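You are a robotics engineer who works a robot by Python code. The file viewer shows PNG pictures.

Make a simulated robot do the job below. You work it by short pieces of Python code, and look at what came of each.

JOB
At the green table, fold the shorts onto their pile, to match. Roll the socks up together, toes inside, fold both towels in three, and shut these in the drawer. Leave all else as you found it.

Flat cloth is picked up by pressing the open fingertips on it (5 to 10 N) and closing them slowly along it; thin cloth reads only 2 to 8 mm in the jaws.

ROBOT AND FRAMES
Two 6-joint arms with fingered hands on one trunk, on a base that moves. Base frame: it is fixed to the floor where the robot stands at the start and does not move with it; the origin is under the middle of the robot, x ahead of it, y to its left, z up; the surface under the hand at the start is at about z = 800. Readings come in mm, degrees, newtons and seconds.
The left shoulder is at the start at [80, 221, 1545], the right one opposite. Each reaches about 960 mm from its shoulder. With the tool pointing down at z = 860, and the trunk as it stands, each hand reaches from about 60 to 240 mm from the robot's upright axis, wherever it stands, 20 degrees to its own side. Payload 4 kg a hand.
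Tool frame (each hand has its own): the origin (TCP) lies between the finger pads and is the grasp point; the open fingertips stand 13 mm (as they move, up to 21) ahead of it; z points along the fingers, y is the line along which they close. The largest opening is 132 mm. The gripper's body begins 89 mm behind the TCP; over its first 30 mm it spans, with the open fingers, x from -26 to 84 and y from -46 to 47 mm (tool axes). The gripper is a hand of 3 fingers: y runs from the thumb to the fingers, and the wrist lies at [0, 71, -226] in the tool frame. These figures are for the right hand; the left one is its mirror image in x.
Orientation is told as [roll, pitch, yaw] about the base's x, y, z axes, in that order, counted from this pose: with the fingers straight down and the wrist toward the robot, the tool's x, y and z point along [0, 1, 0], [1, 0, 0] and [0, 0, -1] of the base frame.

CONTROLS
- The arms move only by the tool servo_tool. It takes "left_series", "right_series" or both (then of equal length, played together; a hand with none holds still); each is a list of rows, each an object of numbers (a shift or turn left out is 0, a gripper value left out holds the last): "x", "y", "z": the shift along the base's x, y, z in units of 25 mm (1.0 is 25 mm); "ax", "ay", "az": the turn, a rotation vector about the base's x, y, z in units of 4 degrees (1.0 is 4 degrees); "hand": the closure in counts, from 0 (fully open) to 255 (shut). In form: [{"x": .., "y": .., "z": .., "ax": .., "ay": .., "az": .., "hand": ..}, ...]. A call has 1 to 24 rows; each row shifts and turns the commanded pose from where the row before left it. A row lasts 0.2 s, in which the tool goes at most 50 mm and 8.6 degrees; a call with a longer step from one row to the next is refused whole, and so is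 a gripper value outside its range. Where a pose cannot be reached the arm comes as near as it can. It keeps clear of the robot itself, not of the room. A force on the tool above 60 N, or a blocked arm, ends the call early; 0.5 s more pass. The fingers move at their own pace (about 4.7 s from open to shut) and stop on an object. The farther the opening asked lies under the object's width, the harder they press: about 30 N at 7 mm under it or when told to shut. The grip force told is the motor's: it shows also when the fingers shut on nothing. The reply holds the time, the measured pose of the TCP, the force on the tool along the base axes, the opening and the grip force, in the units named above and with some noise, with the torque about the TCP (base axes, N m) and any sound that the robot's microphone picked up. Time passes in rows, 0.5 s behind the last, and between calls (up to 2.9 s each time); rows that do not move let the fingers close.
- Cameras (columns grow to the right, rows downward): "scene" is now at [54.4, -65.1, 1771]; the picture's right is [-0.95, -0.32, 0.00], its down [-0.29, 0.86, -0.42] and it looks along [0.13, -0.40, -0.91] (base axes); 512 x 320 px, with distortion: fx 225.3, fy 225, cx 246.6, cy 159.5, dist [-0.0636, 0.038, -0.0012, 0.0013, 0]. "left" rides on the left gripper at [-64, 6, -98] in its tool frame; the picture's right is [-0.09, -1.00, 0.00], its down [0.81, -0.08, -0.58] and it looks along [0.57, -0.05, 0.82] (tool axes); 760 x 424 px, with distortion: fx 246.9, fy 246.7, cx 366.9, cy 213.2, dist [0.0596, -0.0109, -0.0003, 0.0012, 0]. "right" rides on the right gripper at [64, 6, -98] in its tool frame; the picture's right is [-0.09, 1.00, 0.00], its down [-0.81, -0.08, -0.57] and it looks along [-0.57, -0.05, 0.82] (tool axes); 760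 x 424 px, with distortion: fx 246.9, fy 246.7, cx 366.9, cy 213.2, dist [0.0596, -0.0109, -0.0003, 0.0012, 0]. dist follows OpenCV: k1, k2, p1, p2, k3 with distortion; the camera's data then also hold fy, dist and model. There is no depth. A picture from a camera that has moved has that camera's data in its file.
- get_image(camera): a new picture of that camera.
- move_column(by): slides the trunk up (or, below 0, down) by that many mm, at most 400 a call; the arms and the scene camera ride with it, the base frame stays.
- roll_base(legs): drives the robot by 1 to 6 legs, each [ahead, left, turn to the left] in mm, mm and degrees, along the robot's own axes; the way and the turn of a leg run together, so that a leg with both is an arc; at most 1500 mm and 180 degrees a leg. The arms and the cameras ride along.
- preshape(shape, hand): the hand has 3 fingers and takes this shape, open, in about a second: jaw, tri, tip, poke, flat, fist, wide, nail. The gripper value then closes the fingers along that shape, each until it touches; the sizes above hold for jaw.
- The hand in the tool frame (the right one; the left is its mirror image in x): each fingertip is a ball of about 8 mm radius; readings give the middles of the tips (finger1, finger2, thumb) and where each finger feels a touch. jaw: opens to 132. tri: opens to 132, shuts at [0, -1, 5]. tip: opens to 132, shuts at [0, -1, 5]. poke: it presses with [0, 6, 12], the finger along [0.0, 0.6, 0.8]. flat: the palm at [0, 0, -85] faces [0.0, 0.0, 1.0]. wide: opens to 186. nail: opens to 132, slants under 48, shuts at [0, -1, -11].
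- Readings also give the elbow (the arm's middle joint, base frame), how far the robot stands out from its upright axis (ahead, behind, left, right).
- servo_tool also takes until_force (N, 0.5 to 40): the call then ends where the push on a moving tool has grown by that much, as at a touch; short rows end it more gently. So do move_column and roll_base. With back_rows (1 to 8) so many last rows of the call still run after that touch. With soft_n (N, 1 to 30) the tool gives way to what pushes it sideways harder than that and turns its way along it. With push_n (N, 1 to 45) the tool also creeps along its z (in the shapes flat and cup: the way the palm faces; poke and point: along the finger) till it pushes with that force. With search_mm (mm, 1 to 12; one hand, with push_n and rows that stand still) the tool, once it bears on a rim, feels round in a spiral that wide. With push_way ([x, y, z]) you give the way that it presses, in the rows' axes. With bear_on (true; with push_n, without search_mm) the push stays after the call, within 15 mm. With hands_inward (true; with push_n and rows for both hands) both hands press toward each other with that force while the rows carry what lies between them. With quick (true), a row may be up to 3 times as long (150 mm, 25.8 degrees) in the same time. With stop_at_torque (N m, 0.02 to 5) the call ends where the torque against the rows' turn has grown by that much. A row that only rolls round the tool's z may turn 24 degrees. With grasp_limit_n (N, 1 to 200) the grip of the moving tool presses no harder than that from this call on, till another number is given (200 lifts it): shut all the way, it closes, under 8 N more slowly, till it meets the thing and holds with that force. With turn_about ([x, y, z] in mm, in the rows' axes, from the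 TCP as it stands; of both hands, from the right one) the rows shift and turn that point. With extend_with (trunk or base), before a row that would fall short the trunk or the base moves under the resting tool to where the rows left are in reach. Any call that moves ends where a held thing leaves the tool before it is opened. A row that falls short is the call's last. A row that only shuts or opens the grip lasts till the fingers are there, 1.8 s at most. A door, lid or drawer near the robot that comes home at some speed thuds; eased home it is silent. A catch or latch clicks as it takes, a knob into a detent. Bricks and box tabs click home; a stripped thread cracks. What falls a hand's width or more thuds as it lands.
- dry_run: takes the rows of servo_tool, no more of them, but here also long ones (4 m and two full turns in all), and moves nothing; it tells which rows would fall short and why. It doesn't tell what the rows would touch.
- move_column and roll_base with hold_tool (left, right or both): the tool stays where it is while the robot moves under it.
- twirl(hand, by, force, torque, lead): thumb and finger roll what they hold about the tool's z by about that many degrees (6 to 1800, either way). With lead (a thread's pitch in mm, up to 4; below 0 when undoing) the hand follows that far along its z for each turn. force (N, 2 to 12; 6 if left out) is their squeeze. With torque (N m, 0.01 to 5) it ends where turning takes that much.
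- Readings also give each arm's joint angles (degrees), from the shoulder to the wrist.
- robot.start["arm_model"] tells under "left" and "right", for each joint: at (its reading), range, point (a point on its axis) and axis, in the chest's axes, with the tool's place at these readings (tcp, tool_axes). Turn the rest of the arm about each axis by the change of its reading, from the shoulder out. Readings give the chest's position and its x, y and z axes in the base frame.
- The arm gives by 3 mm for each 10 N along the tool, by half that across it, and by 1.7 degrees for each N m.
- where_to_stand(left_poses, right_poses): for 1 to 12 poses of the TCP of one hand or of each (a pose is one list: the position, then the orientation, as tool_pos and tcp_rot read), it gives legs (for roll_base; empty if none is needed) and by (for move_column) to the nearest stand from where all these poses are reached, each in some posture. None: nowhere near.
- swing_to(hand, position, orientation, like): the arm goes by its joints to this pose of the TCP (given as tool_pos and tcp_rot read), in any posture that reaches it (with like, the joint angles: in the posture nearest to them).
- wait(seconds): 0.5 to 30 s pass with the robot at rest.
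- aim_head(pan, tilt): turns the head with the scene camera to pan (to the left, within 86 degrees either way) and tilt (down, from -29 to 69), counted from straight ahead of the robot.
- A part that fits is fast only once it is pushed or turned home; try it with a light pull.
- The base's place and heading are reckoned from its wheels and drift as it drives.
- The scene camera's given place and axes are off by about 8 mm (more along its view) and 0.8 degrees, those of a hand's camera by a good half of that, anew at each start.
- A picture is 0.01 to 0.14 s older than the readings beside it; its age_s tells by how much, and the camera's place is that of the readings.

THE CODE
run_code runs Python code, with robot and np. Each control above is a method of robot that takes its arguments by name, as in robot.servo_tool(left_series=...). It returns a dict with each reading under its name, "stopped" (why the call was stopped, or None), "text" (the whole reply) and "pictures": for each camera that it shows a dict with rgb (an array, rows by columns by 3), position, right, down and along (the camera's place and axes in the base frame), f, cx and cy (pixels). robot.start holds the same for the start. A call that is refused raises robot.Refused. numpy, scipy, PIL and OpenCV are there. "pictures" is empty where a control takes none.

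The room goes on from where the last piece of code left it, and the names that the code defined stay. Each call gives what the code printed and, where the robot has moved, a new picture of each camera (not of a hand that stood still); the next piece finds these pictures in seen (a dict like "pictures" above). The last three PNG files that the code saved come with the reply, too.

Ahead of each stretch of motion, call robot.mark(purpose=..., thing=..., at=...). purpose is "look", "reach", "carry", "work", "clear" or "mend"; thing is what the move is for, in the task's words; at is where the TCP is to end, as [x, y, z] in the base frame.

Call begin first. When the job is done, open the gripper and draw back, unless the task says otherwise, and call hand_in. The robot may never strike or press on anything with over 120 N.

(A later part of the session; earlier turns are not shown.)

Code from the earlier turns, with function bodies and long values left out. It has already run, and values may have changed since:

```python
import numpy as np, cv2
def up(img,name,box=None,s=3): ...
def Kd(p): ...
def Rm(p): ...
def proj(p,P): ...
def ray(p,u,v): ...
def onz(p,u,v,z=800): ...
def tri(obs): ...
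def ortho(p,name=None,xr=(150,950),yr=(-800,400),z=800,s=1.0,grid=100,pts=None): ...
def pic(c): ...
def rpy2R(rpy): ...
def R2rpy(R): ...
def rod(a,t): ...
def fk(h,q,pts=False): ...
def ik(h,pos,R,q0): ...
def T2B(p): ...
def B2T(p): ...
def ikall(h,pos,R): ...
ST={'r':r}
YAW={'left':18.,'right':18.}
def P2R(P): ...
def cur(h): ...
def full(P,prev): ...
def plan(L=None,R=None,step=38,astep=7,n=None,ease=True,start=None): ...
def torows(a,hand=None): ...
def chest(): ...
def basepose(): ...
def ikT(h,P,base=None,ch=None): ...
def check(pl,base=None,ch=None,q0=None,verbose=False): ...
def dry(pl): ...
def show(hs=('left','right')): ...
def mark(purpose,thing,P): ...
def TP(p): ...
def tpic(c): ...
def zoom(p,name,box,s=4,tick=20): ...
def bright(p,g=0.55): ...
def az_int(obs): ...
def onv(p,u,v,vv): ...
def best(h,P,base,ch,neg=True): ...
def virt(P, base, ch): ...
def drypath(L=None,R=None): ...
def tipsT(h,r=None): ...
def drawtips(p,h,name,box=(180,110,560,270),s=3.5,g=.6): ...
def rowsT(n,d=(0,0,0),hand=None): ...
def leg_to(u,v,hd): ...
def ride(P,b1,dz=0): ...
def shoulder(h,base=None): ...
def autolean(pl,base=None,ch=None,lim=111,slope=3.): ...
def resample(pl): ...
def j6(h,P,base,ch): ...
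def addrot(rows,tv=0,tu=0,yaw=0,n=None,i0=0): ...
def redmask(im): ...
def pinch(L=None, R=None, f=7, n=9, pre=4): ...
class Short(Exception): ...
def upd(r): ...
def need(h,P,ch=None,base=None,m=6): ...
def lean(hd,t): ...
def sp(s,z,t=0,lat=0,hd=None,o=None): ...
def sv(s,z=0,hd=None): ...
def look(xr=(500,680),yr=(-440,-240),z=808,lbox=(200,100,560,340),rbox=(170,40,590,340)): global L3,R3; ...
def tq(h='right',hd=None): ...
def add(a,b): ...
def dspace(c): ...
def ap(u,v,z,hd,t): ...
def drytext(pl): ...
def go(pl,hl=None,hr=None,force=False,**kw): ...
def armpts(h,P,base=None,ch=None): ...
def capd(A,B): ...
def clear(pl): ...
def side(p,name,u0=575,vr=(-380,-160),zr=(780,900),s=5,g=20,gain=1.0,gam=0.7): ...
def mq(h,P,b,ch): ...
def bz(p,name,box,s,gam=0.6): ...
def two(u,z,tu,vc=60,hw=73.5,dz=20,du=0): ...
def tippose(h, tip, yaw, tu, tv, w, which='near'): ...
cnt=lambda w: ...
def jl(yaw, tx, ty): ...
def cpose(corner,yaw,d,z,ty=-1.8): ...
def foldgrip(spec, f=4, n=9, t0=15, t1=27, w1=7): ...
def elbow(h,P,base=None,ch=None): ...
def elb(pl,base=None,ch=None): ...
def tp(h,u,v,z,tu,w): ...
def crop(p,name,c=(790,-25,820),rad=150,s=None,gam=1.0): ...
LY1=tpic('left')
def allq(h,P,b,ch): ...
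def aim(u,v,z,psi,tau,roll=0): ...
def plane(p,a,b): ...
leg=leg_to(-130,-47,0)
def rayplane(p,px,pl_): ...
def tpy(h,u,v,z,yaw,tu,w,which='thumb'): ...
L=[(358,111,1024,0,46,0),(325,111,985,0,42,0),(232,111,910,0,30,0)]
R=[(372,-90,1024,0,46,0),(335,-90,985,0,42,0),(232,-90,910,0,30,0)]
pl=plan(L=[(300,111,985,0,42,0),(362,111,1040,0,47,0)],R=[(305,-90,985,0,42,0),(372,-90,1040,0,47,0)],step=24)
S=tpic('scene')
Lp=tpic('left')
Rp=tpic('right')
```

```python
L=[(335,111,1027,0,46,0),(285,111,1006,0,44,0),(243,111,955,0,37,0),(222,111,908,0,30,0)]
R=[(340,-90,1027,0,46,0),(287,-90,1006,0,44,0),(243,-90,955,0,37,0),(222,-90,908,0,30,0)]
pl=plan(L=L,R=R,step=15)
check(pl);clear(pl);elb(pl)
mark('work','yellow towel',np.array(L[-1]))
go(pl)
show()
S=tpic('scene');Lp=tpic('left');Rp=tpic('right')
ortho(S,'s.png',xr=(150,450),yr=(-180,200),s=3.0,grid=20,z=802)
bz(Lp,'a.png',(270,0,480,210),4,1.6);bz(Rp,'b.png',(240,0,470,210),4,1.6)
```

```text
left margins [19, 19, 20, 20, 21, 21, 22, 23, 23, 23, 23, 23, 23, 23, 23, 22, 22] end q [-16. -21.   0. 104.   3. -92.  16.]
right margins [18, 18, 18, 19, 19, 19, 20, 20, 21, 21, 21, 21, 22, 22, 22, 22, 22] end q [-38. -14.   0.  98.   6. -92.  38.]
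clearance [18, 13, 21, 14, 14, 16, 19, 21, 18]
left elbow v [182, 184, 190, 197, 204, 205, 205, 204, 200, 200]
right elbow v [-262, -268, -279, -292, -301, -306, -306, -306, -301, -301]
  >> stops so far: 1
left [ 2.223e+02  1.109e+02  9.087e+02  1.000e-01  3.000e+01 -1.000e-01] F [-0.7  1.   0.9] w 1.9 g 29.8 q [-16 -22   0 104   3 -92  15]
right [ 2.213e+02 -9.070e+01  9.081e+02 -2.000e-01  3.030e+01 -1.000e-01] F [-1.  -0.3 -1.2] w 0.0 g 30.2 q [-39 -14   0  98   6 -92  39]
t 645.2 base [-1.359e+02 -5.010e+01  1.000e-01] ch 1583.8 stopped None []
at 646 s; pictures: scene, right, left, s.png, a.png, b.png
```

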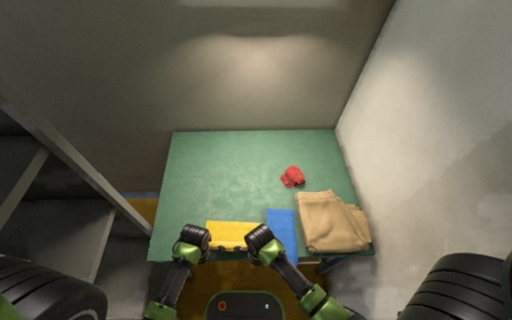

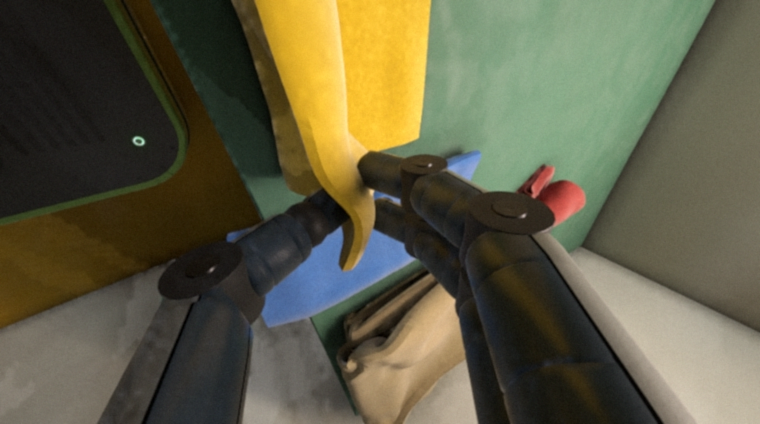

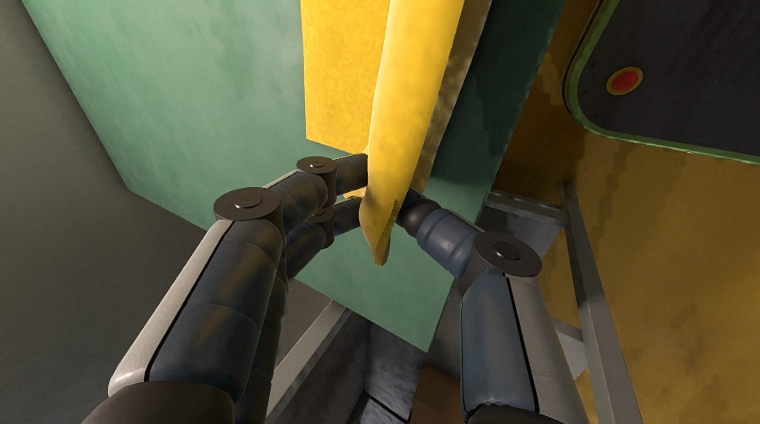

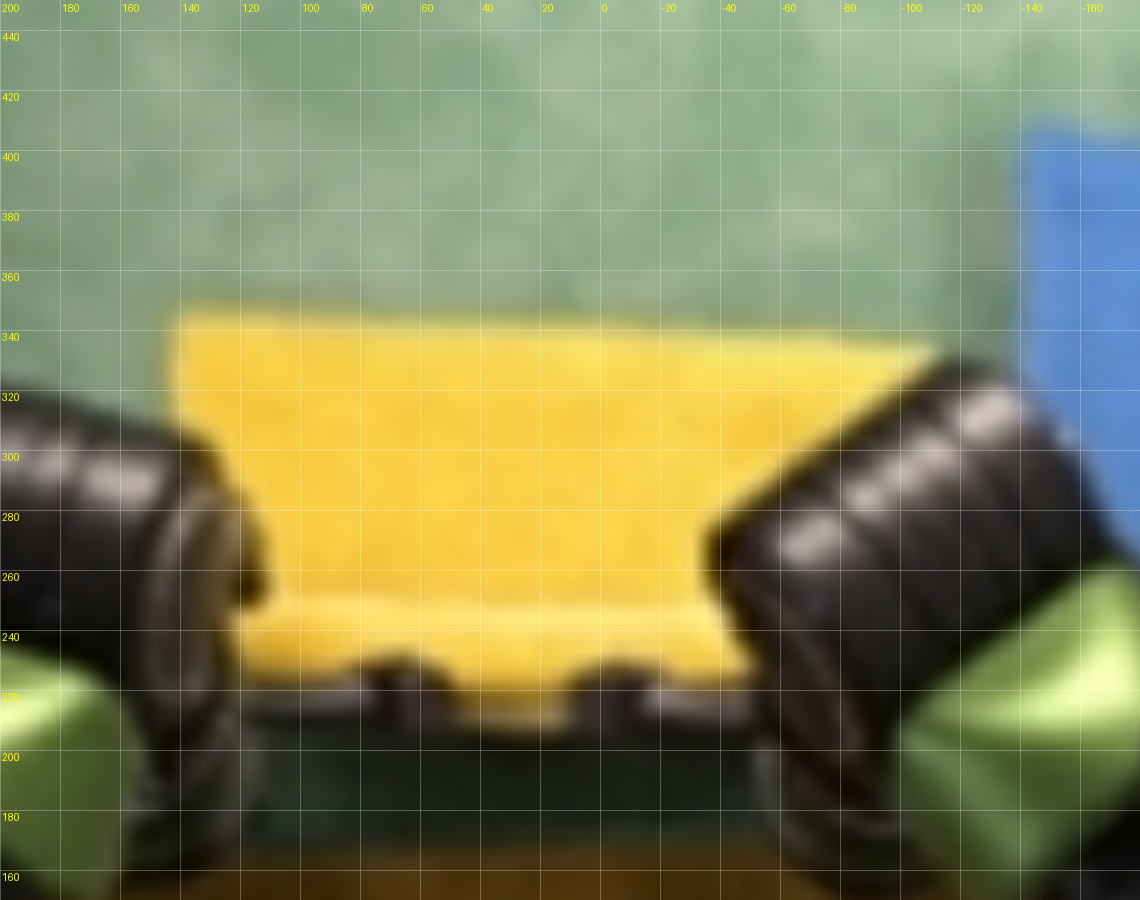

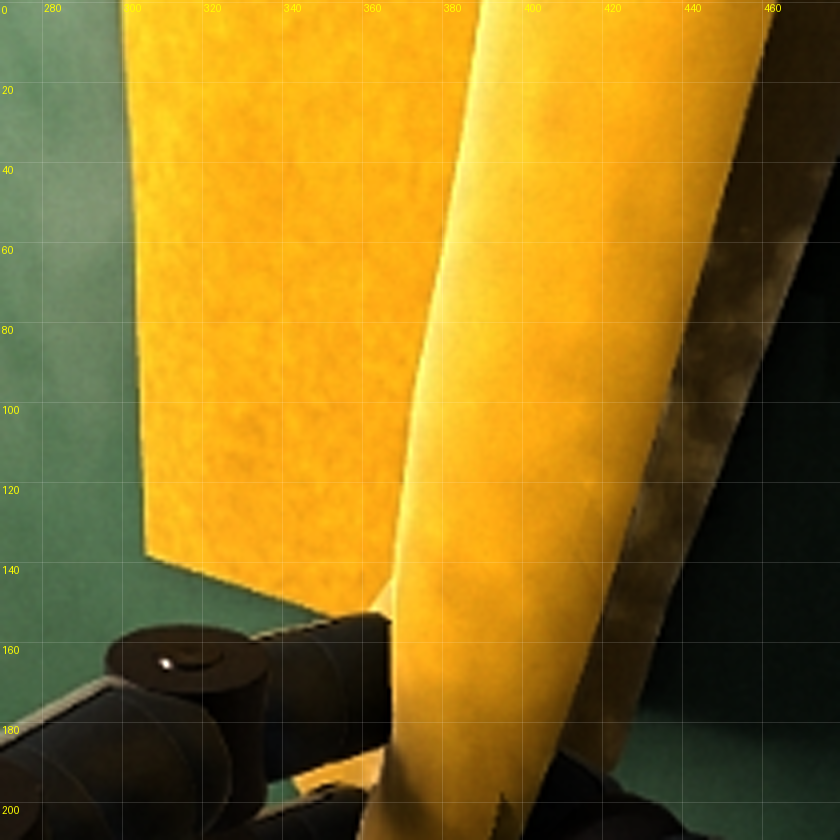

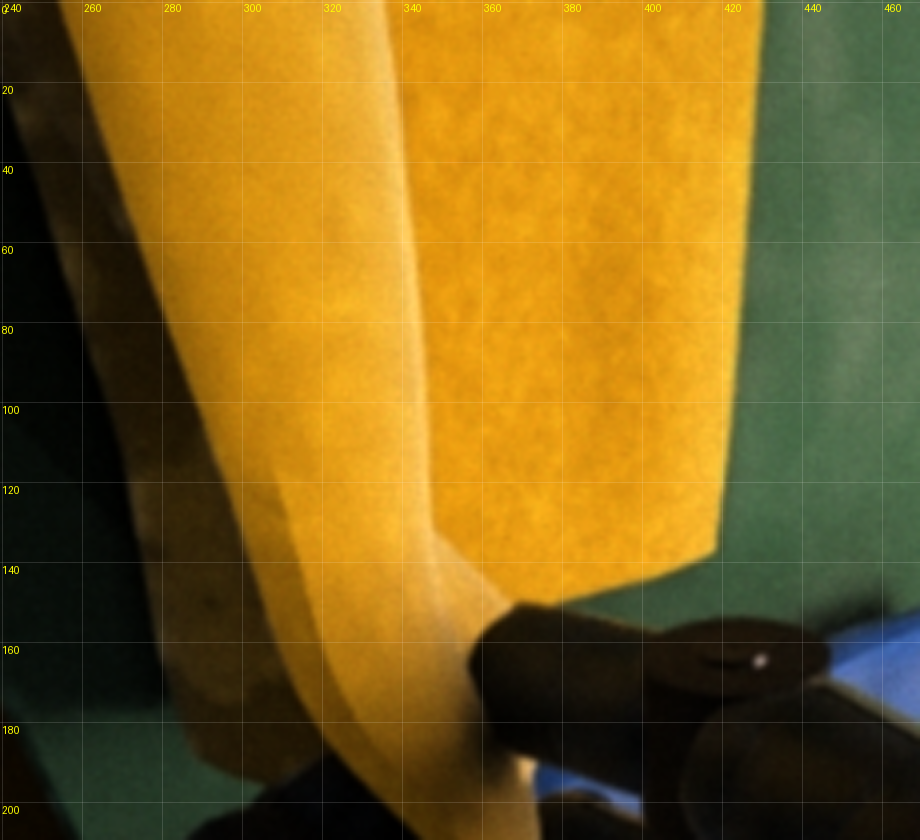

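```python
print('far',onz(Lp,306,138,802).round(),onz(Lp,300,0,802).round(),onz(Rp,419,137,802).round(),onz(Rp,430,0,802).round())
L=[(264,112,897,0,21,0),(301,113,864,0,10,0),(324,113,828,0,3,0)]
R=[(258,-89,897,0,21,0),(293,-88,864,0,10,0),(315,-88,828,0,3,0)]
pl=plan(L=L,R=R,step=16,astep=4)
check(pl);clear(pl)
mark('work','yellow towel',np.array(L[-1]))
go(pl)
show()
S=tpic('scene');Lp=tpic('left');Rp=tpic('right')
ortho(S,'s.png',xr=(150,450),yr=(-180,200),s=3.0,grid=20,z=806)
```

```text
far [354. 138. 802.] [352.  31. 802.] [ 341. -112.  802.] [347. -10. 802.]
left margins [22, 20, 17, 13, 11, 9, 8, 8, 9, 11, 13] end q [  -8.   17.    0.   47.    5. -101.    7.]
right margins [23, 21, 18, 15, 13, 12, 11, 12, 14, 16, 18] end q [-23.  23.   0.  39.  14. -96.  20.]
clearance [18, 20, 16, 23, 23, 13]
  >> stops so far: 1
left [ 3.234e+02  1.130e+02  8.285e+02  1.000e-01  3.100e+00 -1.000e-01] F [-0.3  0.3  2.4] w 2.2 g 30.6 q [  -8   16    0   49    5 -102    7]
right [ 3.146e+02 -8.740e+01  8.287e+02 -1.000e-01  3.000e+00 -0.000e+00] F [-0.5  1.1  1.8] w 0.0 g 29.9 q [-23  22   0  40  14 -97  21]
t 648.3 base [-1.359e+02 -5.010e+01  1.000e-01] ch 1583.9 stopped None []
at 648 s; pictures: scene, right, left, s.png
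```

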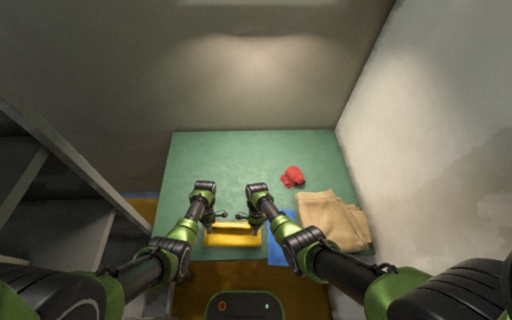

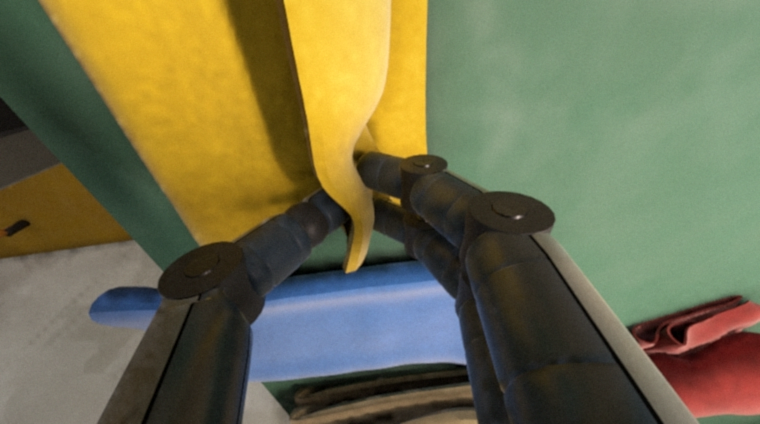

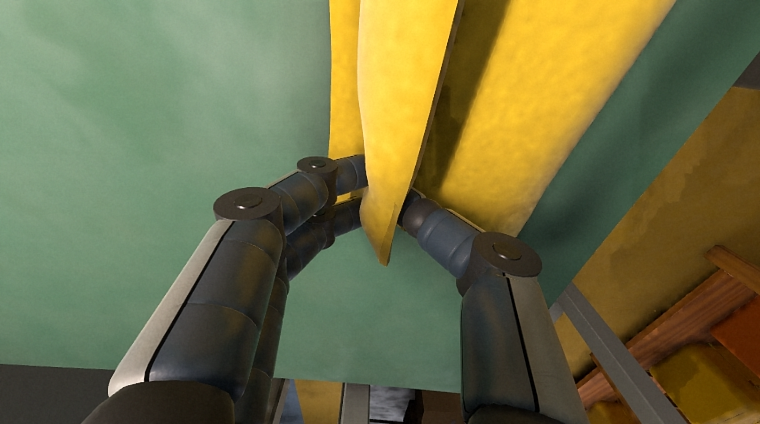

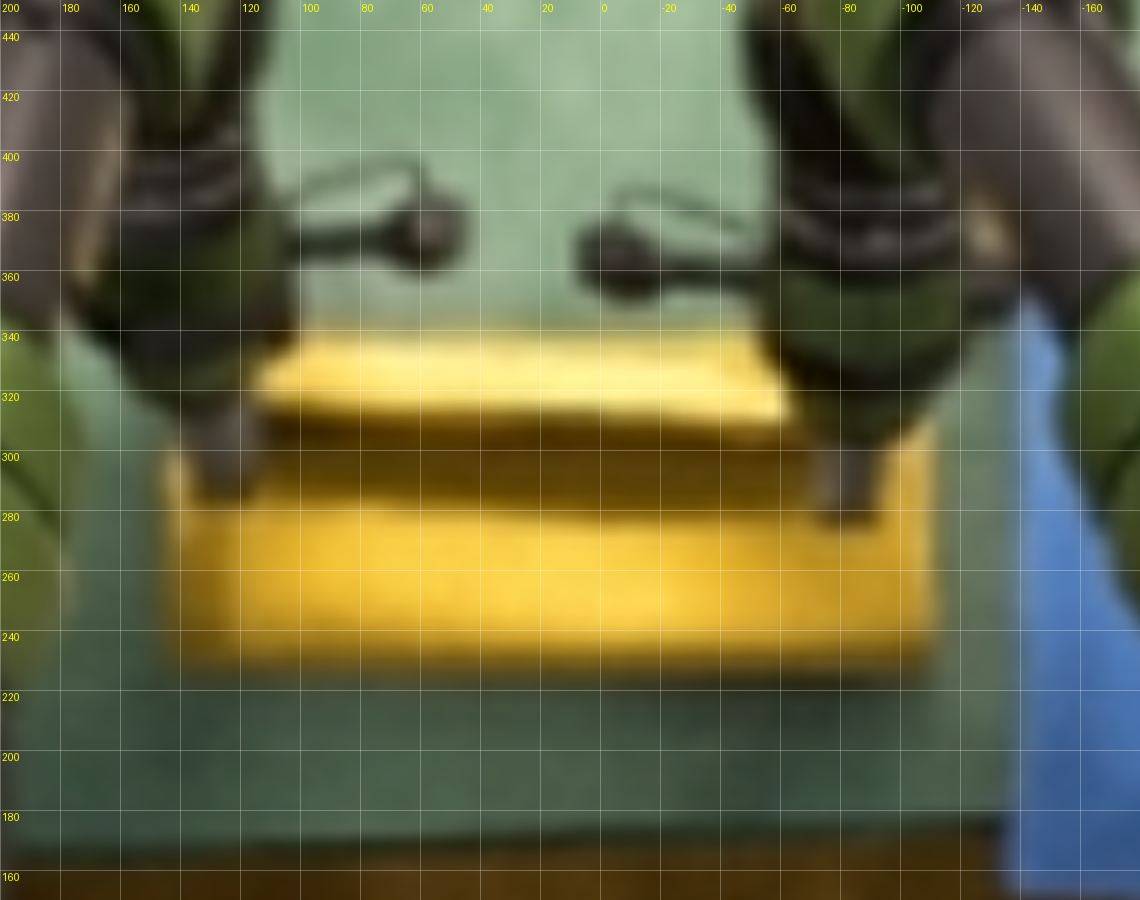

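```python
L=[tp('left',319,113,828,8,36),tp('left',340,113,830,12,44),tp('left',366,113,832,16,44)]
R=[tp('right',310,-88,828,8,36),tp('right',331,-88,830,12,44),tp('right',357,-88,832,16,44)]
p1=plan(L=L[:1],R=R[:1],n=7,ease=False)
p2=plan(L=L[1:],R=R[1:],n=6,ease=False,start={'left':L[0],'right':R[0]})
pl={h:np.r_[p1[h],p2[h][1:]] for h in p1}
check(pl);clear(pl)
hs=list(np.round(np.linspace(255,cnt(36),8)[1:]))+[cnt(40)]+[cnt(44)]*5
mark('work','yellow towel',L[-1])
go(pl,hl=hs,hr=hs)
show()
S=tpic('scene');Lp=tpic('left');Rp=tpic('right')
ortho(S,'s.png',xr=(130,450),yr=(-300,200),s=2.4,grid=20,z=808)
```

```text
left margins [13, 13, 13, 14, 14, 14, 15, 15, 16, 17, 18, 19, 20, 22] end q [ -8.  18.   0.  51.   3. -93.   7.]
right margins [18, 18, 18, 18, 19, 19, 19, 19, 20, 21, 22, 23, 25, 26] end q [-22.  23.   0.  44.   9. -89.  20.]
clearance [17, 15, 15, 16, 14, 20, 19]
  >> stops so far: 1
left [ 3.943e+02  1.137e+02  8.440e+02 -2.000e-01  1.570e+01  0.000e+00] F [-0.2  0.8  0.6] w 44.2 g 0.0 q [ -8  17   0  52   3 -93   7]
right [386.  -88.3 843.    0.   15.7  -0. ] F [-1.3 -0.2 -0.2] w 43.5 g 0.0 q [-22  23   0  44   9 -89  20]
t 651.5 base [-1.359e+02 -5.010e+01  1.000e-01] ch 1583.8 stopped None []
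at 651 s; pictures: scene, right, left, s.png
```

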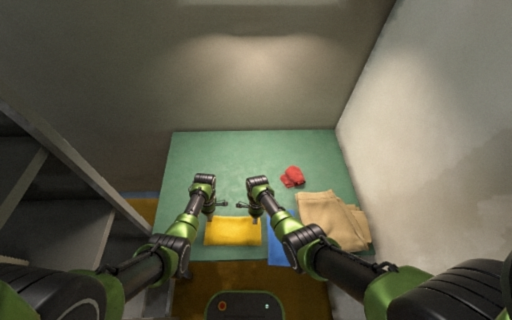

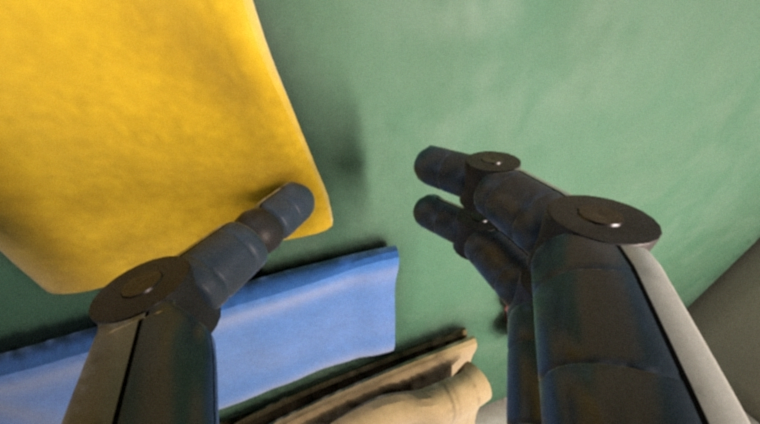

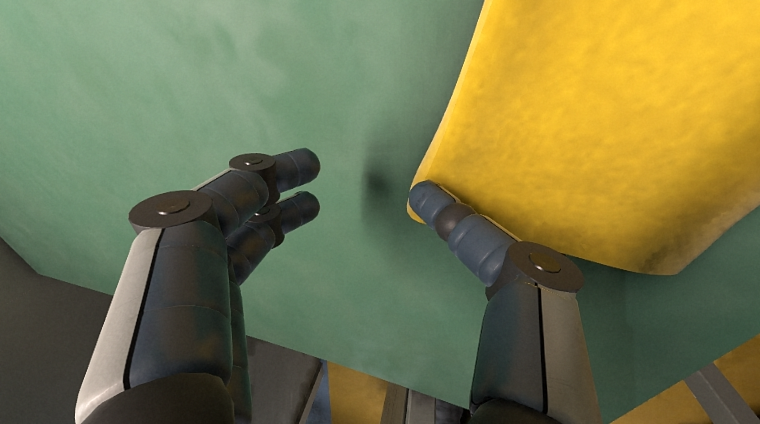

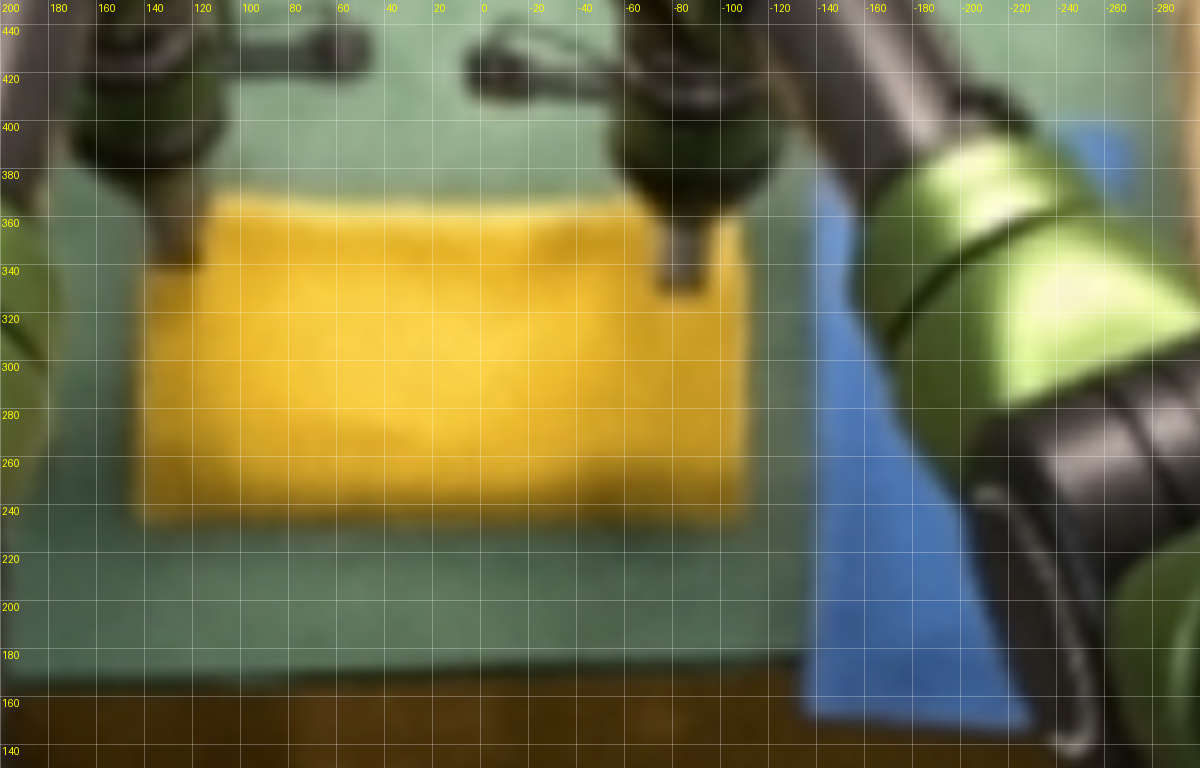

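```python
def ev(h,P,b,ch):
    e=elbow(h,P,b,ch);return mq(h,P,b,ch)+('' if e is None else '(%d)'%e[1])
print('sock L');
for b in [(-60,-140,0),(-20,-140,0),(20,-140,0)]:
    for ch in (1480,1440,1400): print(b,ch,[ev('left',(595,-295,825,102,tu,0),b,ch) for tu in (0,15)],[ev('right',(595,-295,825,-78,tu,0),b,ch) for tu in (0,15)])
print('handle R')
for b in [(-200,-140,0),(-260,-140,0),(-320,-140,0),(-260,-100,0)]:
    for ch in (1480,1440,1400):
        print(b,ch,[ev('right',(u,-315,720,0,tu,0),b,ch) for u,tu in ((165,75),(20,75),(-135,75),(165,60),(-135,60))])
```

```text
sock L
(-60, -140, 0) 1480 ['  --  ', '  --  '] ['  --  ', ' 39/ 49(-360)']
(-60, -140, 0) 1440 ['  --  ', ' 29/ 31(-64)'] [' 28/ 36(-360)', ' 32/ 60(-360)']
(-60, -140, 0) 1400 ['  --  ', ' 44/ 46(-52)'] [' 21/ 49(-360)', ' 27/ 68(-360)']
(-20, -140, 0) 1480 ['  --  ', ' 32/ 34(-56)'] [' 29/ 42(-360)', ' 35/ 62(-360)']
(-20, -140, 0) 1440 [' 21/ 23(-71)', ' 47/ 49(-45)'] [' 22/ 54(-360)', ' 29/ 71(-360)']
(-20, -140, 0) 1400 [' 40/ 42(-58)', ' 52/ 59(-39)'] [' 16/ 63(-360)', ' 24/ 78(-360)']
(20, -140, 0) 1480 [' 27/ 30(-63)', ' 47/ 50(-35)'] [' 24/ 57(-360)', ' 33/ 72(-360)']
(20, -140, 0) 1440 [' 44/ 46(-47)', ' 51/ 61(-25)'] [' 18/ 67(-360)', ' 27/ 80(-360)']
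(20, -140, 0) 1400 [' 46/ 57(-42)', ' 47/ 69(-22)'] [' 13/ 75(-360)', ' 22/ 87(-360)']
handle R
(-200, -140, 0) 1480 [' 42/ 67(-414)', ' 26/ 68(-236)', ' -3/ 55(-310)', ' 40/ 79(-403)', ' 12/ 75(-293)']
(-200, -140, 0) 1440 [' 37/ 79(-432)', ' 20/ 80(-217)', '  1/ 69(-303)', ' 36/ 90(-411)', '  6/ 86(-287)']
(-200, -140, 0) 1400 [' 33/ 90(-444)', ' 15/ 91(-199)', '  5/ 81(-297)', ' 33/ 99(-417)', '  0/ 96(-282)']
(-260, -140, 0) 1480 [' 49/ 63(-383)', ' 18/ 69(-165)', '  7/ 62(-296)', ' 48/ 75(-380)', ' 16/ 80(-266)']
(-260, -140, 0) 1440 [' 44/ 76(-393)', ' 18/ 81(-132)', ' 14/ 75(-286)', ' 44/ 86(-386)', ' 10/ 90(-256)']
(-260, -140, 0) 1400 [' 40/ 87(-401)', ' 17/ 91(-107)', '  8/ 86(-279)', ' 41/ 95(-390)', '  5/100(-249)']
(-320, -140, 0) 1480 [' 54/ 57(-365)', ' 40/ 68(-441)', ' 24/ 66(-268)', ' 56/ 68(-366)', ' 19/ 82(-207)']
(-320, -140, 0) 1440 [' 51/ 71(-372)', ' 35/ 80(-459)', ' 18/ 79(-253)', ' 52/ 80(-369)', ' 14/ 92(-192)']
(-320, -140, 0) 1400 [' 47/ 82(-378)', ' 30/ 91(-474)', ' 12/ 89(-243)', ' 49/ 89(-373)', '  9/102(-178)']
(-260, -100, 0) 1480 [' 48/ 63(-323)', ' 29/ 69(-152)', '-11/ 62(-312)', ' 47/ 75(-323)', ' 16/ 80(-307)']
(-260, -100, 0) 1440 [' 43/ 76(-324)', ' 26/ 81(-119)', ' -9/ 75(-311)', ' 43/ 86(-324)', ' 10/ 91(-305)']
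(-260, -100, 0) 1400 [' 39/ 87(-325)', ' 21/ 92(-93)', ' -3/ 86(-310)', ' 40/ 96(-325)', '  5/100(-304)']
at 651 s; pictures: none, as the robot has not moved
```

```python
print('yellow',[onz(Lp,*p,812).round() for p in [(410,220),(486,0),(677,273)]],[onz(Rp,*p,812).round() for p in [(332,227),(254,0),(50,291)]])
L=[(385,100,874,15,14,0),(335,48,877,60,5,0),(304,17,853,88,0,0.6),(303,15,829,90,0,0.7)]
R=[(385,-110,885,0,22,0),(320,-190,970,0,42,0),(240,-260,1035,0,58,0),(215,-280,1050,0,62,0)]
pl=plan(L=L,R=R,step=32,astep=7)
check(pl);clear(pl);elb(pl)
n=len(pl['left'])-1
hl=list(np.round(np.minimum(np.linspace(0,1.15,n+1)[1:],1)*(cnt(116)-cnt(44))+cnt(44)))
mark('reach','yellow towel',np.array(L[-1]))
go(pl,hl=hl)
T0=B2T(ST['r']['left_ft_torque']);show()
upd(robot.servo_tool(left_series=rowsT(6),push_n=5))
show(['left']);print(B2T(ST['r']['left_ft_torque'])-T0,tipsT('left').round(1))
```

```text
yellow [array([372., 139., 812.]), array([365.,  37., 812.]), array([243., 134., 812.])] [array([ 368., -118.,  812.]), array([359., -10., 812.]), array([ 228., -115.,  812.])]
left margins [21, 20, 16, 15, 15, 16, 17, 19, 20, 23, 26, 30, 34, 40, 44, 47, 49] end q [-14.   3.   0.  66.  43. -65.  87.]
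right margins [26, 24, 21, 19, 18, 18, 18, 19, 21, 23, 25, 28, 29, 24, 21, 19, 18] end q [  7. -45.   0. 129.   3. -62.  -8.]
clearance [15, 33, 46, 77, 92, 112, 140, 193, 240]
left elbow v [152, 157, 158, 159, 160, 160, 160, 161, 159, 159]
right elbow v [-199, -217, -234, -253, -270, -284, -295, -282, -239, -239]
  >> stops so far: 1
left [ 3.031e+02  1.520e+01  8.291e+02  9.010e+01 -3.000e-01  1.000e+00] F [0.6 0.5 0.5] w 116.8 g 0.0 q [-14   4   0  66  42 -66  88]
right [ 2.1430e+02 -2.7960e+02  1.0504e+03 -2.0000e-01  6.2200e+01 -2.0000e-01] F [-1.7 -2.6 -2.5] w 43.5 g 0.0 q [  6 -45   0 129   2 -62  -6]
t 656.1 base [-1.359e+02 -5.010e+01  1.000e-01] ch 1583.8 stopped None []
  >> left_mean force: [0.51, 0.59, 1.83]
  >> right_mean force: [-2.41, -2.19, -2.42]
  >> stops so far: 1
left [ 3.029e+02  1.500e+01  8.245e+02  9.010e+01 -3.000e-01  1.000e+00] F [0.8 0.9 3.1] w 115.5 g 0.1 q [-14   4   0  65  42 -65  87]
t 657.9 base [-1.359e+02 -5.010e+01  1.000e-01] ch 1583.8 stopped None []
[-0.06075972 -0.07216825  0.01      ] [[314.4  80.8 820.5]
 [290.5  81.  820. ]
 [303.3 -52.4 819.6]]
at 658 s; pictures: scene, right, left
```

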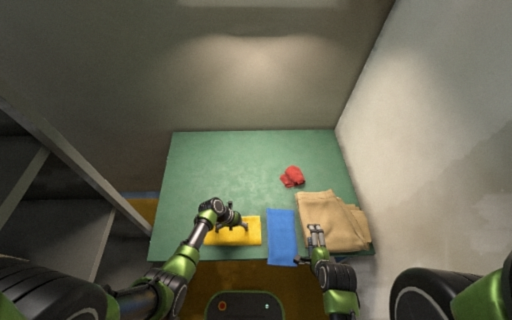

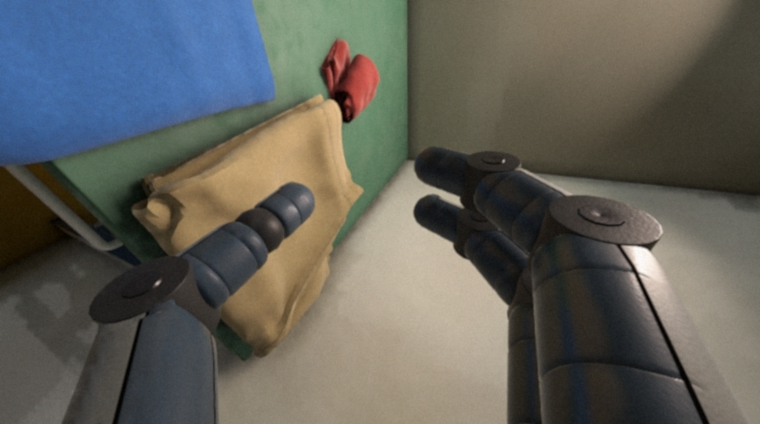

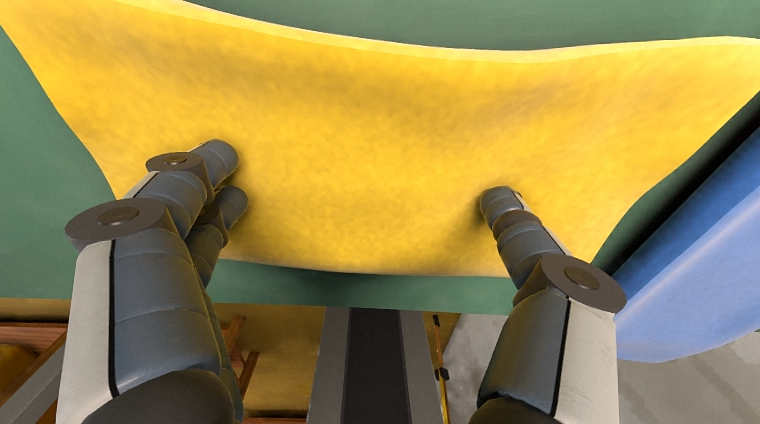

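```python
rows=addrot(rowsT(8,(-4,8,0)),yaw=-45)+addrot(rowsT(8,(-20,-46,0)),yaw=-45)
t=robot.dry_run(left_series=rows)['text'];print(t);assert 'every row' in t
mark('work','yellow towel',np.array([279,-23,823]))
upd(robot.servo_tool(left_series=rows,push_n=4.5));YAW['left']=0
show(['left']);print(tipsT('left').round(1))
S=tpic('scene');Lp=tpic('left');ortho(S,'s.png',xr=(100,460),yr=(-400,120),s=2.3,grid=20,z=808)
```

```text
every row is in reach
left fingertips at the last pose, as now bent (base frame): [[318.0, -139.0, 820.0], [325.0, -116.0, 820.0], [195.0, -87.0, 819.0]]
  >> stops so far: 1
left [ 2.795e+02 -2.250e+01  8.232e+02  4.000e-01  1.000e+00  3.000e-01] F [1.6 0.9 5.3] w 115.8 g 0.0 q [-26  19   0  44  16 -98  24]
t 661.9 base [-1.359e+02 -5.010e+01  1.000e-01] ch 1583.8 stopped None []
[[345.4 -33.6 819.2]
 [345.4  -9.7 818.7]
 [212.1 -23.2 818.3]]
at 662 s; pictures: scene, left, s.png
```

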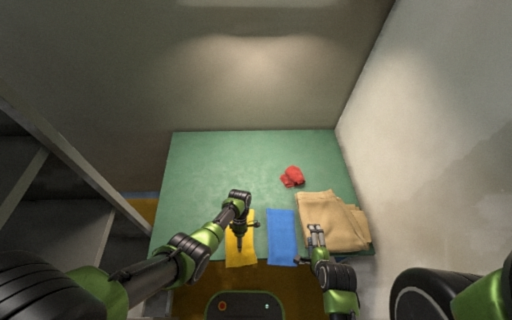

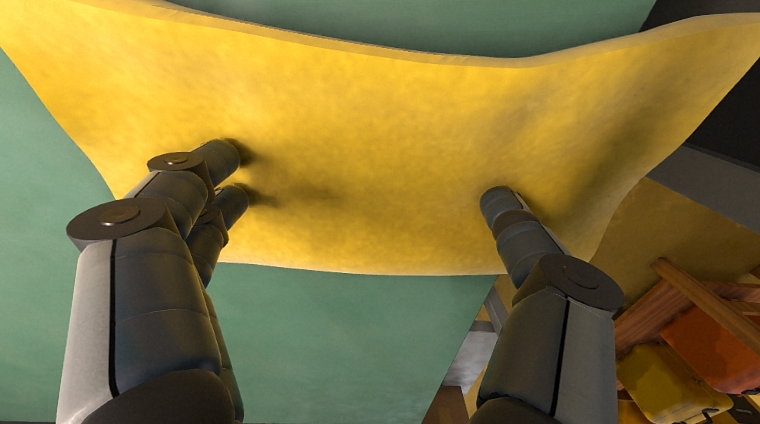

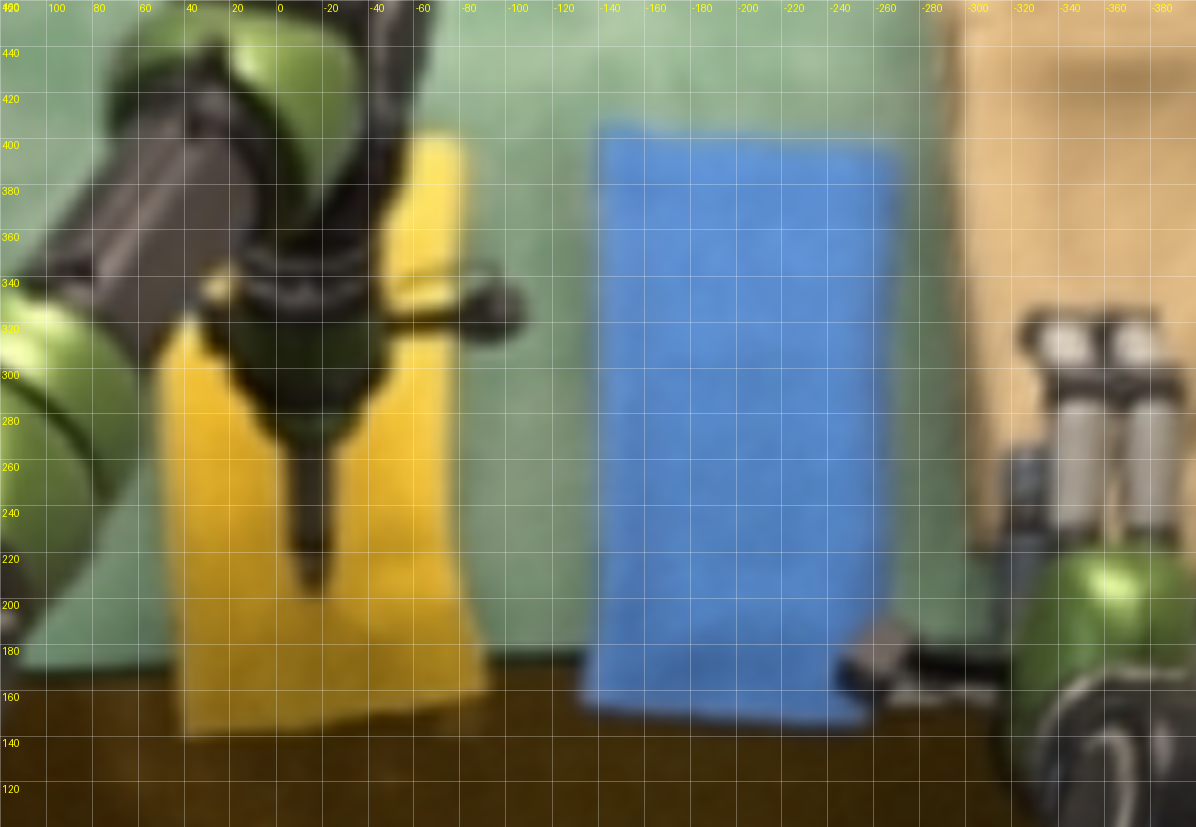

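```python
ortho(LY1,'a.png',xr=(490,690),yr=(-400,-190),z=825,s=4,grid=20)
bz(LY1,'b.png',(590,260,750,390),6,0.7)
Rp=tpic('right');bz(Rp,'c.png',(305,30,395,130),8,0.7)
for b in [(0,-110,0),(0,-140,0),(40,-110,0)]:
    for ch in (1500,1470,1440): print(b,ch,[ev('left',(592,-290,820,102,tu,tv),b,ch) for tu,tv in ((0,0),(10,0),(18,0))])
for b in [(-380,-110,0),(-420,-110,0),(-300,-110,0)]:
    for ch in (1500,1470,1440):
        print(b,ch,'handle',[ev('right',(u,-315,720,0,tu,0),b,ch) for u,tu in ((165,72),(20,72),(-135,72))],'towel',ev('right',(170,-205,815,0,55,0),b,ch),ev('left',(170,-20,815,0,55,0),b,ch),'in',[ev(h,(u,v,705,0,10,0),b,ch) for h,u,v in (('right',-40,-300),('left',-40,-180))],ev('left',(50,-430,710,102,0,0),b,ch))
```

```text
(0, -110, 0) 1500 ['  --  ', '  --  ', ' 23/ 25(-46)']
(0, -110, 0) 1470 ['  --  ', ' 30/ 32(-39)', ' 39/ 42(-28)']
(0, -110, 0) 1440 [' 24/ 27(-50)', ' 42/ 45(-27)', ' 49/ 52(-18)']
(0, -140, 0) 1500 ['  --  ', ' 24/ 26(-58)', ' 35/ 38(-45)']
(0, -140, 0) 1470 [' 18/ 21(-67)', ' 40/ 42(-44)', ' 47/ 49(-32)']
(0, -140, 0) 1440 [' 36/ 39(-50)', ' 49/ 52(-36)', ' 55/ 58(-26)']
(40, -110, 0) 1500 ['  --  ', ' 34/ 37(-31)', ' 42/ 44(-19)']
(40, -110, 0) 1470 [' 33/ 36(-36)', ' 46/ 49(-21)', ' 50/ 54(-8)']
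(40, -110, 0) 1440 [' 44/ 47(-27)', ' 47/ 57(-14)', ' 46/ 62(-4)']
(-380, -110, 0) 1500 handle [' 39/ 41(-327)', ' 47/ 61(-340)', ' 31/ 65(-247)'] towel  53/ 77(-321)  53/ 77(101) in [' 21/ 70(-330)', ' 33/ 43(16)']   --  
(-380, -110, 0) 1470 handle [' 53/ 55(-329)', ' 43/ 72(-343)', ' 27/ 75(-233)'] towel  48/ 84(-324)  47/ 84(103) in [' 15/ 78(-332)', ' 26/ 55(33)']   --  
(-380, -110, 0) 1440 handle [' 59/ 66(-330)', ' 40/ 80(-346)', ' 22/ 84(-223)'] towel  42/ 90(-326)  42/ 90(106) in [' 10/ 85(-333)', ' 20/ 64(42)']   --  
(-420, -110, 0) 1500 handle [' 25/ 27(-324)', ' 52/ 58(-334)', ' 36/ 66(-457)'] towel  54/ 70(-309)  54/ 70(88) in [' 21/ 63(-327)', ' 28/ 30(-14)']   --  
(-420, -110, 0) 1470 handle [' 45/ 47(-327)', ' 48/ 69(-337)', ' 31/ 75(-476)'] towel  48/ 78(-314)  48/ 77(91) in [' 15/ 72(-328)', ' 27/ 47(13)']   --  
(-420, -110, 0) 1440 handle [' 57/ 59(-328)', ' 44/ 78(-339)', ' 27/ 84(-495)'] towel  43/ 84(-316)  43/ 84(93) in ['  9/ 80(-329)', ' 20/ 57(25)']   --  
(-300, -110, 0) 1500 handle [' 52/ 55(-333)', ' 39/ 65(-375)', '  9/ 62(-301)'] towel  53/ 88(-352)  52/ 88(133) in [' 22/ 80(-341)', ' 32/ 57(53)']   --  
(-300, -110, 0) 1470 handle [' 51/ 66(-335)', ' 34/ 75(-383)', ' 21/ 73(-297)'] towel  48/ 95(-355)  47/ 94(136) in [' 17/ 87(-343)', ' 27/ 67(69)']   --  
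(-300, -110, 0) 1440 handle [' 48/ 75(-337)', ' 30/ 84(-390)', ' 16/ 81(-294)'] towel  43/101(-361)  42/100(139) in [' 12/ 94(-345)', ' 21/ 75(80)']   --
at 662 s; pictures: a.png, b.png, c.png
```

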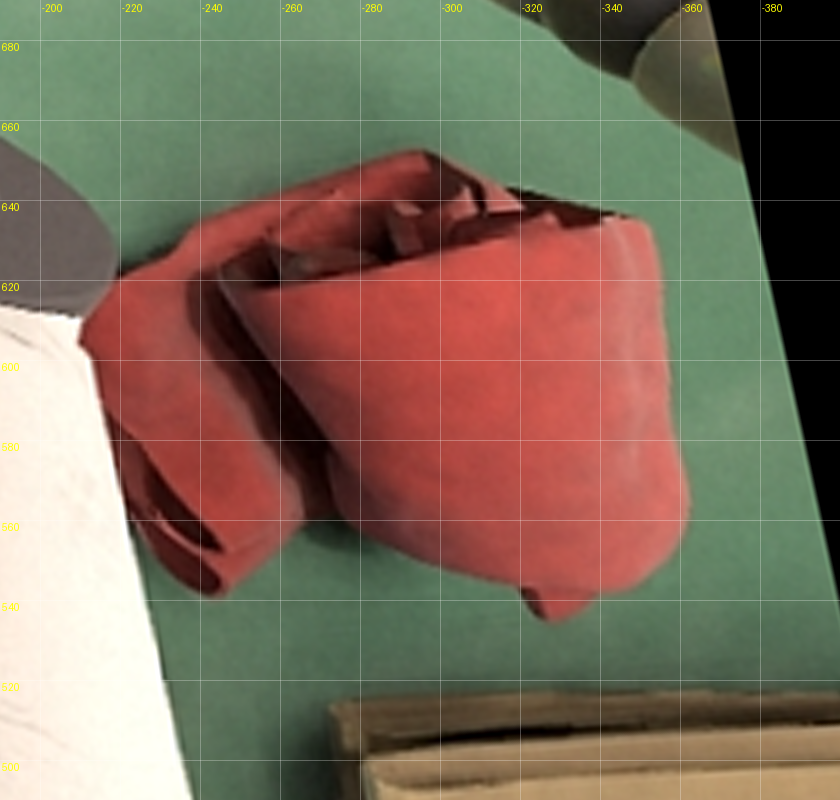

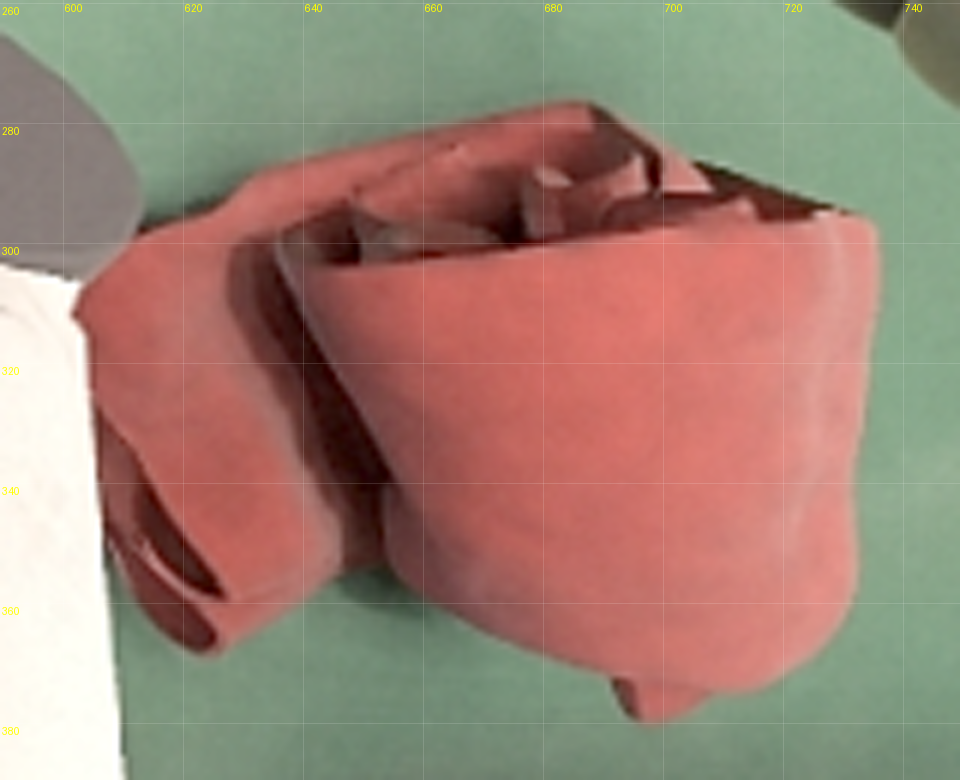

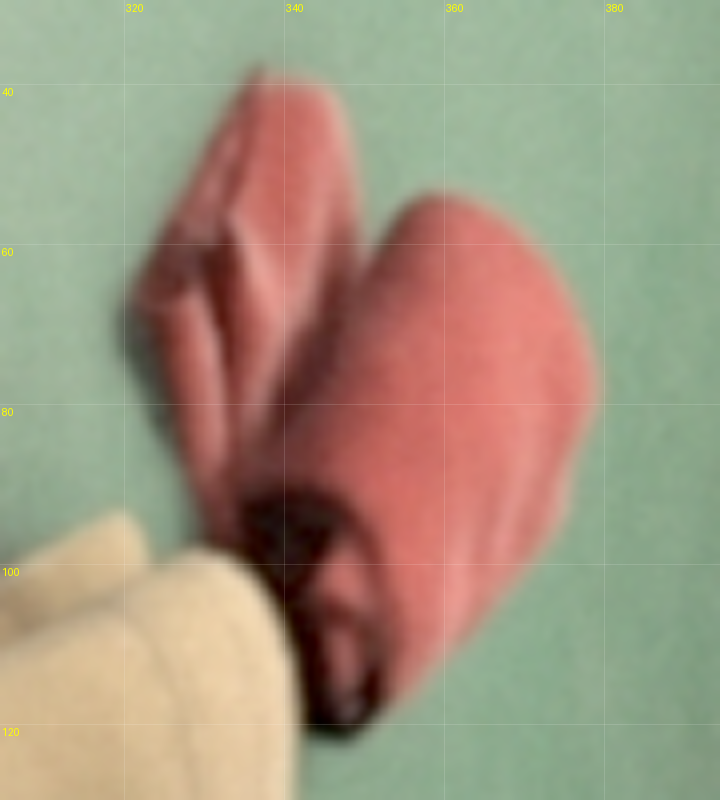

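```python
B3=(30,-125,0);CH3=1470
PL=np.array([572,-298,915,104,12,0.]);vL=virt(PL,B3,CH3);print(vL.round())
cL,cR=cur('left'),cur('right');vR=np.array([200,-320,1100,0,68,0.])
pl=plan(L=[cL+[3,0,28,6,5,0],(330,-90,930,58,18,0),vL],R=[cR+(vR-cR)*.15,cR+(vR-cR)*.6,vR],step=40,astep=7.8)
check(pl);clear(pl);elb(pl)
print(ride(vR,B3,CH3-1584).round(),elbow('right',ride(vR,B3,CH3-1584),B3,CH3).round())
n=len(pl['left'])-1
mark('reach','socks',PL)
go(pl,hl=[cnt(116)]*3+[0]*(n-3))
leg=leg_to(*B3);print(leg)
upd(robot.roll_base(legs=[leg]))
for h in YAW: YAW[h]+=leg[2]
upd(robot.move_column(by=CH3-ST['r']['chest position'][2]))
show()
S=tpic('scene');Lp=tpic('left');Rp=tpic('right')
ortho(Lp,'a.png',xr=(490,690),yr=(-400,-190),z=815,s=4.5,grid=20,pts=tipsT('left'))
```

```text
[ 406. -222. 1029.  104.   12.    0.]
left margins [17, 15, 14, 15, 18, 21, 26, 30, 35, 39, 42, 46, 50, 53, 51, 42, 38] end q [-40.  21.   0.  75.  20. -56. 134.]
right margins [18, 17, 17, 16, 16, 15, 15, 15, 14, 14, 13, 13, 13, 12, 12, 12, 11] end q [ 36. -48.   0. 135.  18. -65. -40.]
clearance [182, 183, 183, 172, 158, 146, 130, 120, 129]
left elbow v [101, 125, 139, 143, 141, 136, 119, 90, 63, 63]
right elbow v [-244, -223, -206, -193, -180, -164, -146, -131, -120, -120]
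[ 365. -395.  986.   -0.   68.   -0.] [ -95. -200. 1191.]
right hand would fall short: row 5, 6, 7, 8, 9, 10, 11, 12, 13, 14, 15 (row 5: the arm would meet the robot's body; short by 4.0 mm and 0.0 degrees; no clear posture reaches the last pose from here; it does with the base 71.0 mm ahead and 71.0 to the left; it does with the tool turned by [-7.0, -9.0, -10.0] degrees about the base axes; with extend_with the robot looks for a place from which the rows are in reach)
left fingertips at the last pose, as now bent (base frame): [[336.0, -272.0, 1022.0], [312.0, -270.0, 1017.0], [314.0, -403.0, 1027.0]]
right fingertips at the last pose, as now bent (base frame): [[110.0, -359.0, 1127.0], [103.0, -382.0, 1127.0], [84.0, -363.0, 1071.0]]
Traceback (most recent call last):
  File "code249", line 9, in <module>
    go(pl,hl=[cnt(116)]*3+[0]*(n-3))
    ~~^^^^^^^^^^^^^^^^^^^^^^^^^^^^^^
  File "code78", line 12, in go
    print(t);raise Short('dry run')
             ^^^^^^^^^^^^^^^^^^^^^^
Short: dry run
at 662 s; pictures: scene
```

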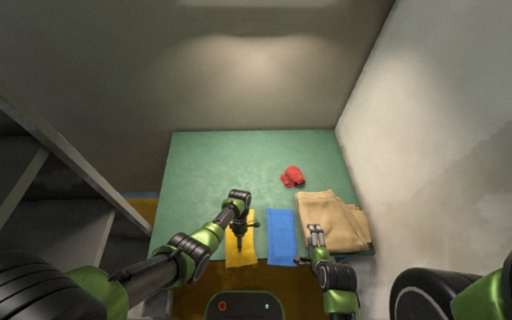

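```python
vR=np.array([232,-282,1092,0,62,0.])
pl=plan(L=[cL+[3,0,28,6,5,0],(330,-90,930,58,18,0),vL],R=[cR+(vR-cR)*.15,cR+(vR-cR)*.6,vR],step=40,astep=7.8)
check(pl);clear(pl);elb(pl)
n=len(pl['left'])-1
mark('reach','socks',PL)
go(pl,hl=[cnt(116)]*3+[0]*(n-3))
leg=leg_to(*B3);print(leg)
upd(robot.roll_base(legs=[leg]))
for h in YAW: YAW[h]+=leg[2]
upd(robot.move_column(by=CH3-ST['r']['chest position'][2]))
show()
S=tpic('scene');Lp=tpic('left');Rp=tpic('right')
ortho(Lp,'a.png',xr=(490,690),yr=(-400,-190),z=815,s=4.5,grid=20,pts=tipsT('left'))
```

```text
left margins [17, 15, 14, 15, 18, 21, 26, 30, 35, 39, 42, 46, 50, 53, 51, 42, 38] end q [-40.  21.   0.  75.  20. -56. 134.]
right margins [18, 17, 17, 16, 16, 15, 15, 15, 14, 14, 14, 13, 13, 12, 12, 12, 11] end q [  7. -42.   0. 135.   3. -71.  -7.]
clearance [182, 172, 164, 149, 129, 111, 93, 74, 85]
left elbow v [101, 125, 139, 143, 141, 136, 119, 90, 63, 63]
right elbow v [-244, -244, -244, -245, -245, -245, -241, -241, -241, -241]
  >> stops so far: 1
[165.8, -75.1, -0.1]
  >> stops so far: 1
  >> stops so far: 1
left [ 5.714e+02 -2.972e+02  9.141e+02  1.038e+02  1.220e+01  1.000e-01] F [0.1 0.4 0.4] w 131.5 g 0.2 q [-40  20   0  76  20 -56 134]
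right [ 3.971e+02 -3.572e+02  9.785e+02  2.000e-01  6.200e+01  1.000e-01] F [-1.7 -2.9 -1.6] w 43.5 g 0.0 q [  7 -43   0 135   3 -71  -7]
t 671.2 base [  30.8 -121.9   -0.3] ch 1470.1 stopped None []
at 671 s; pictures: scene, right, left, a.png
```

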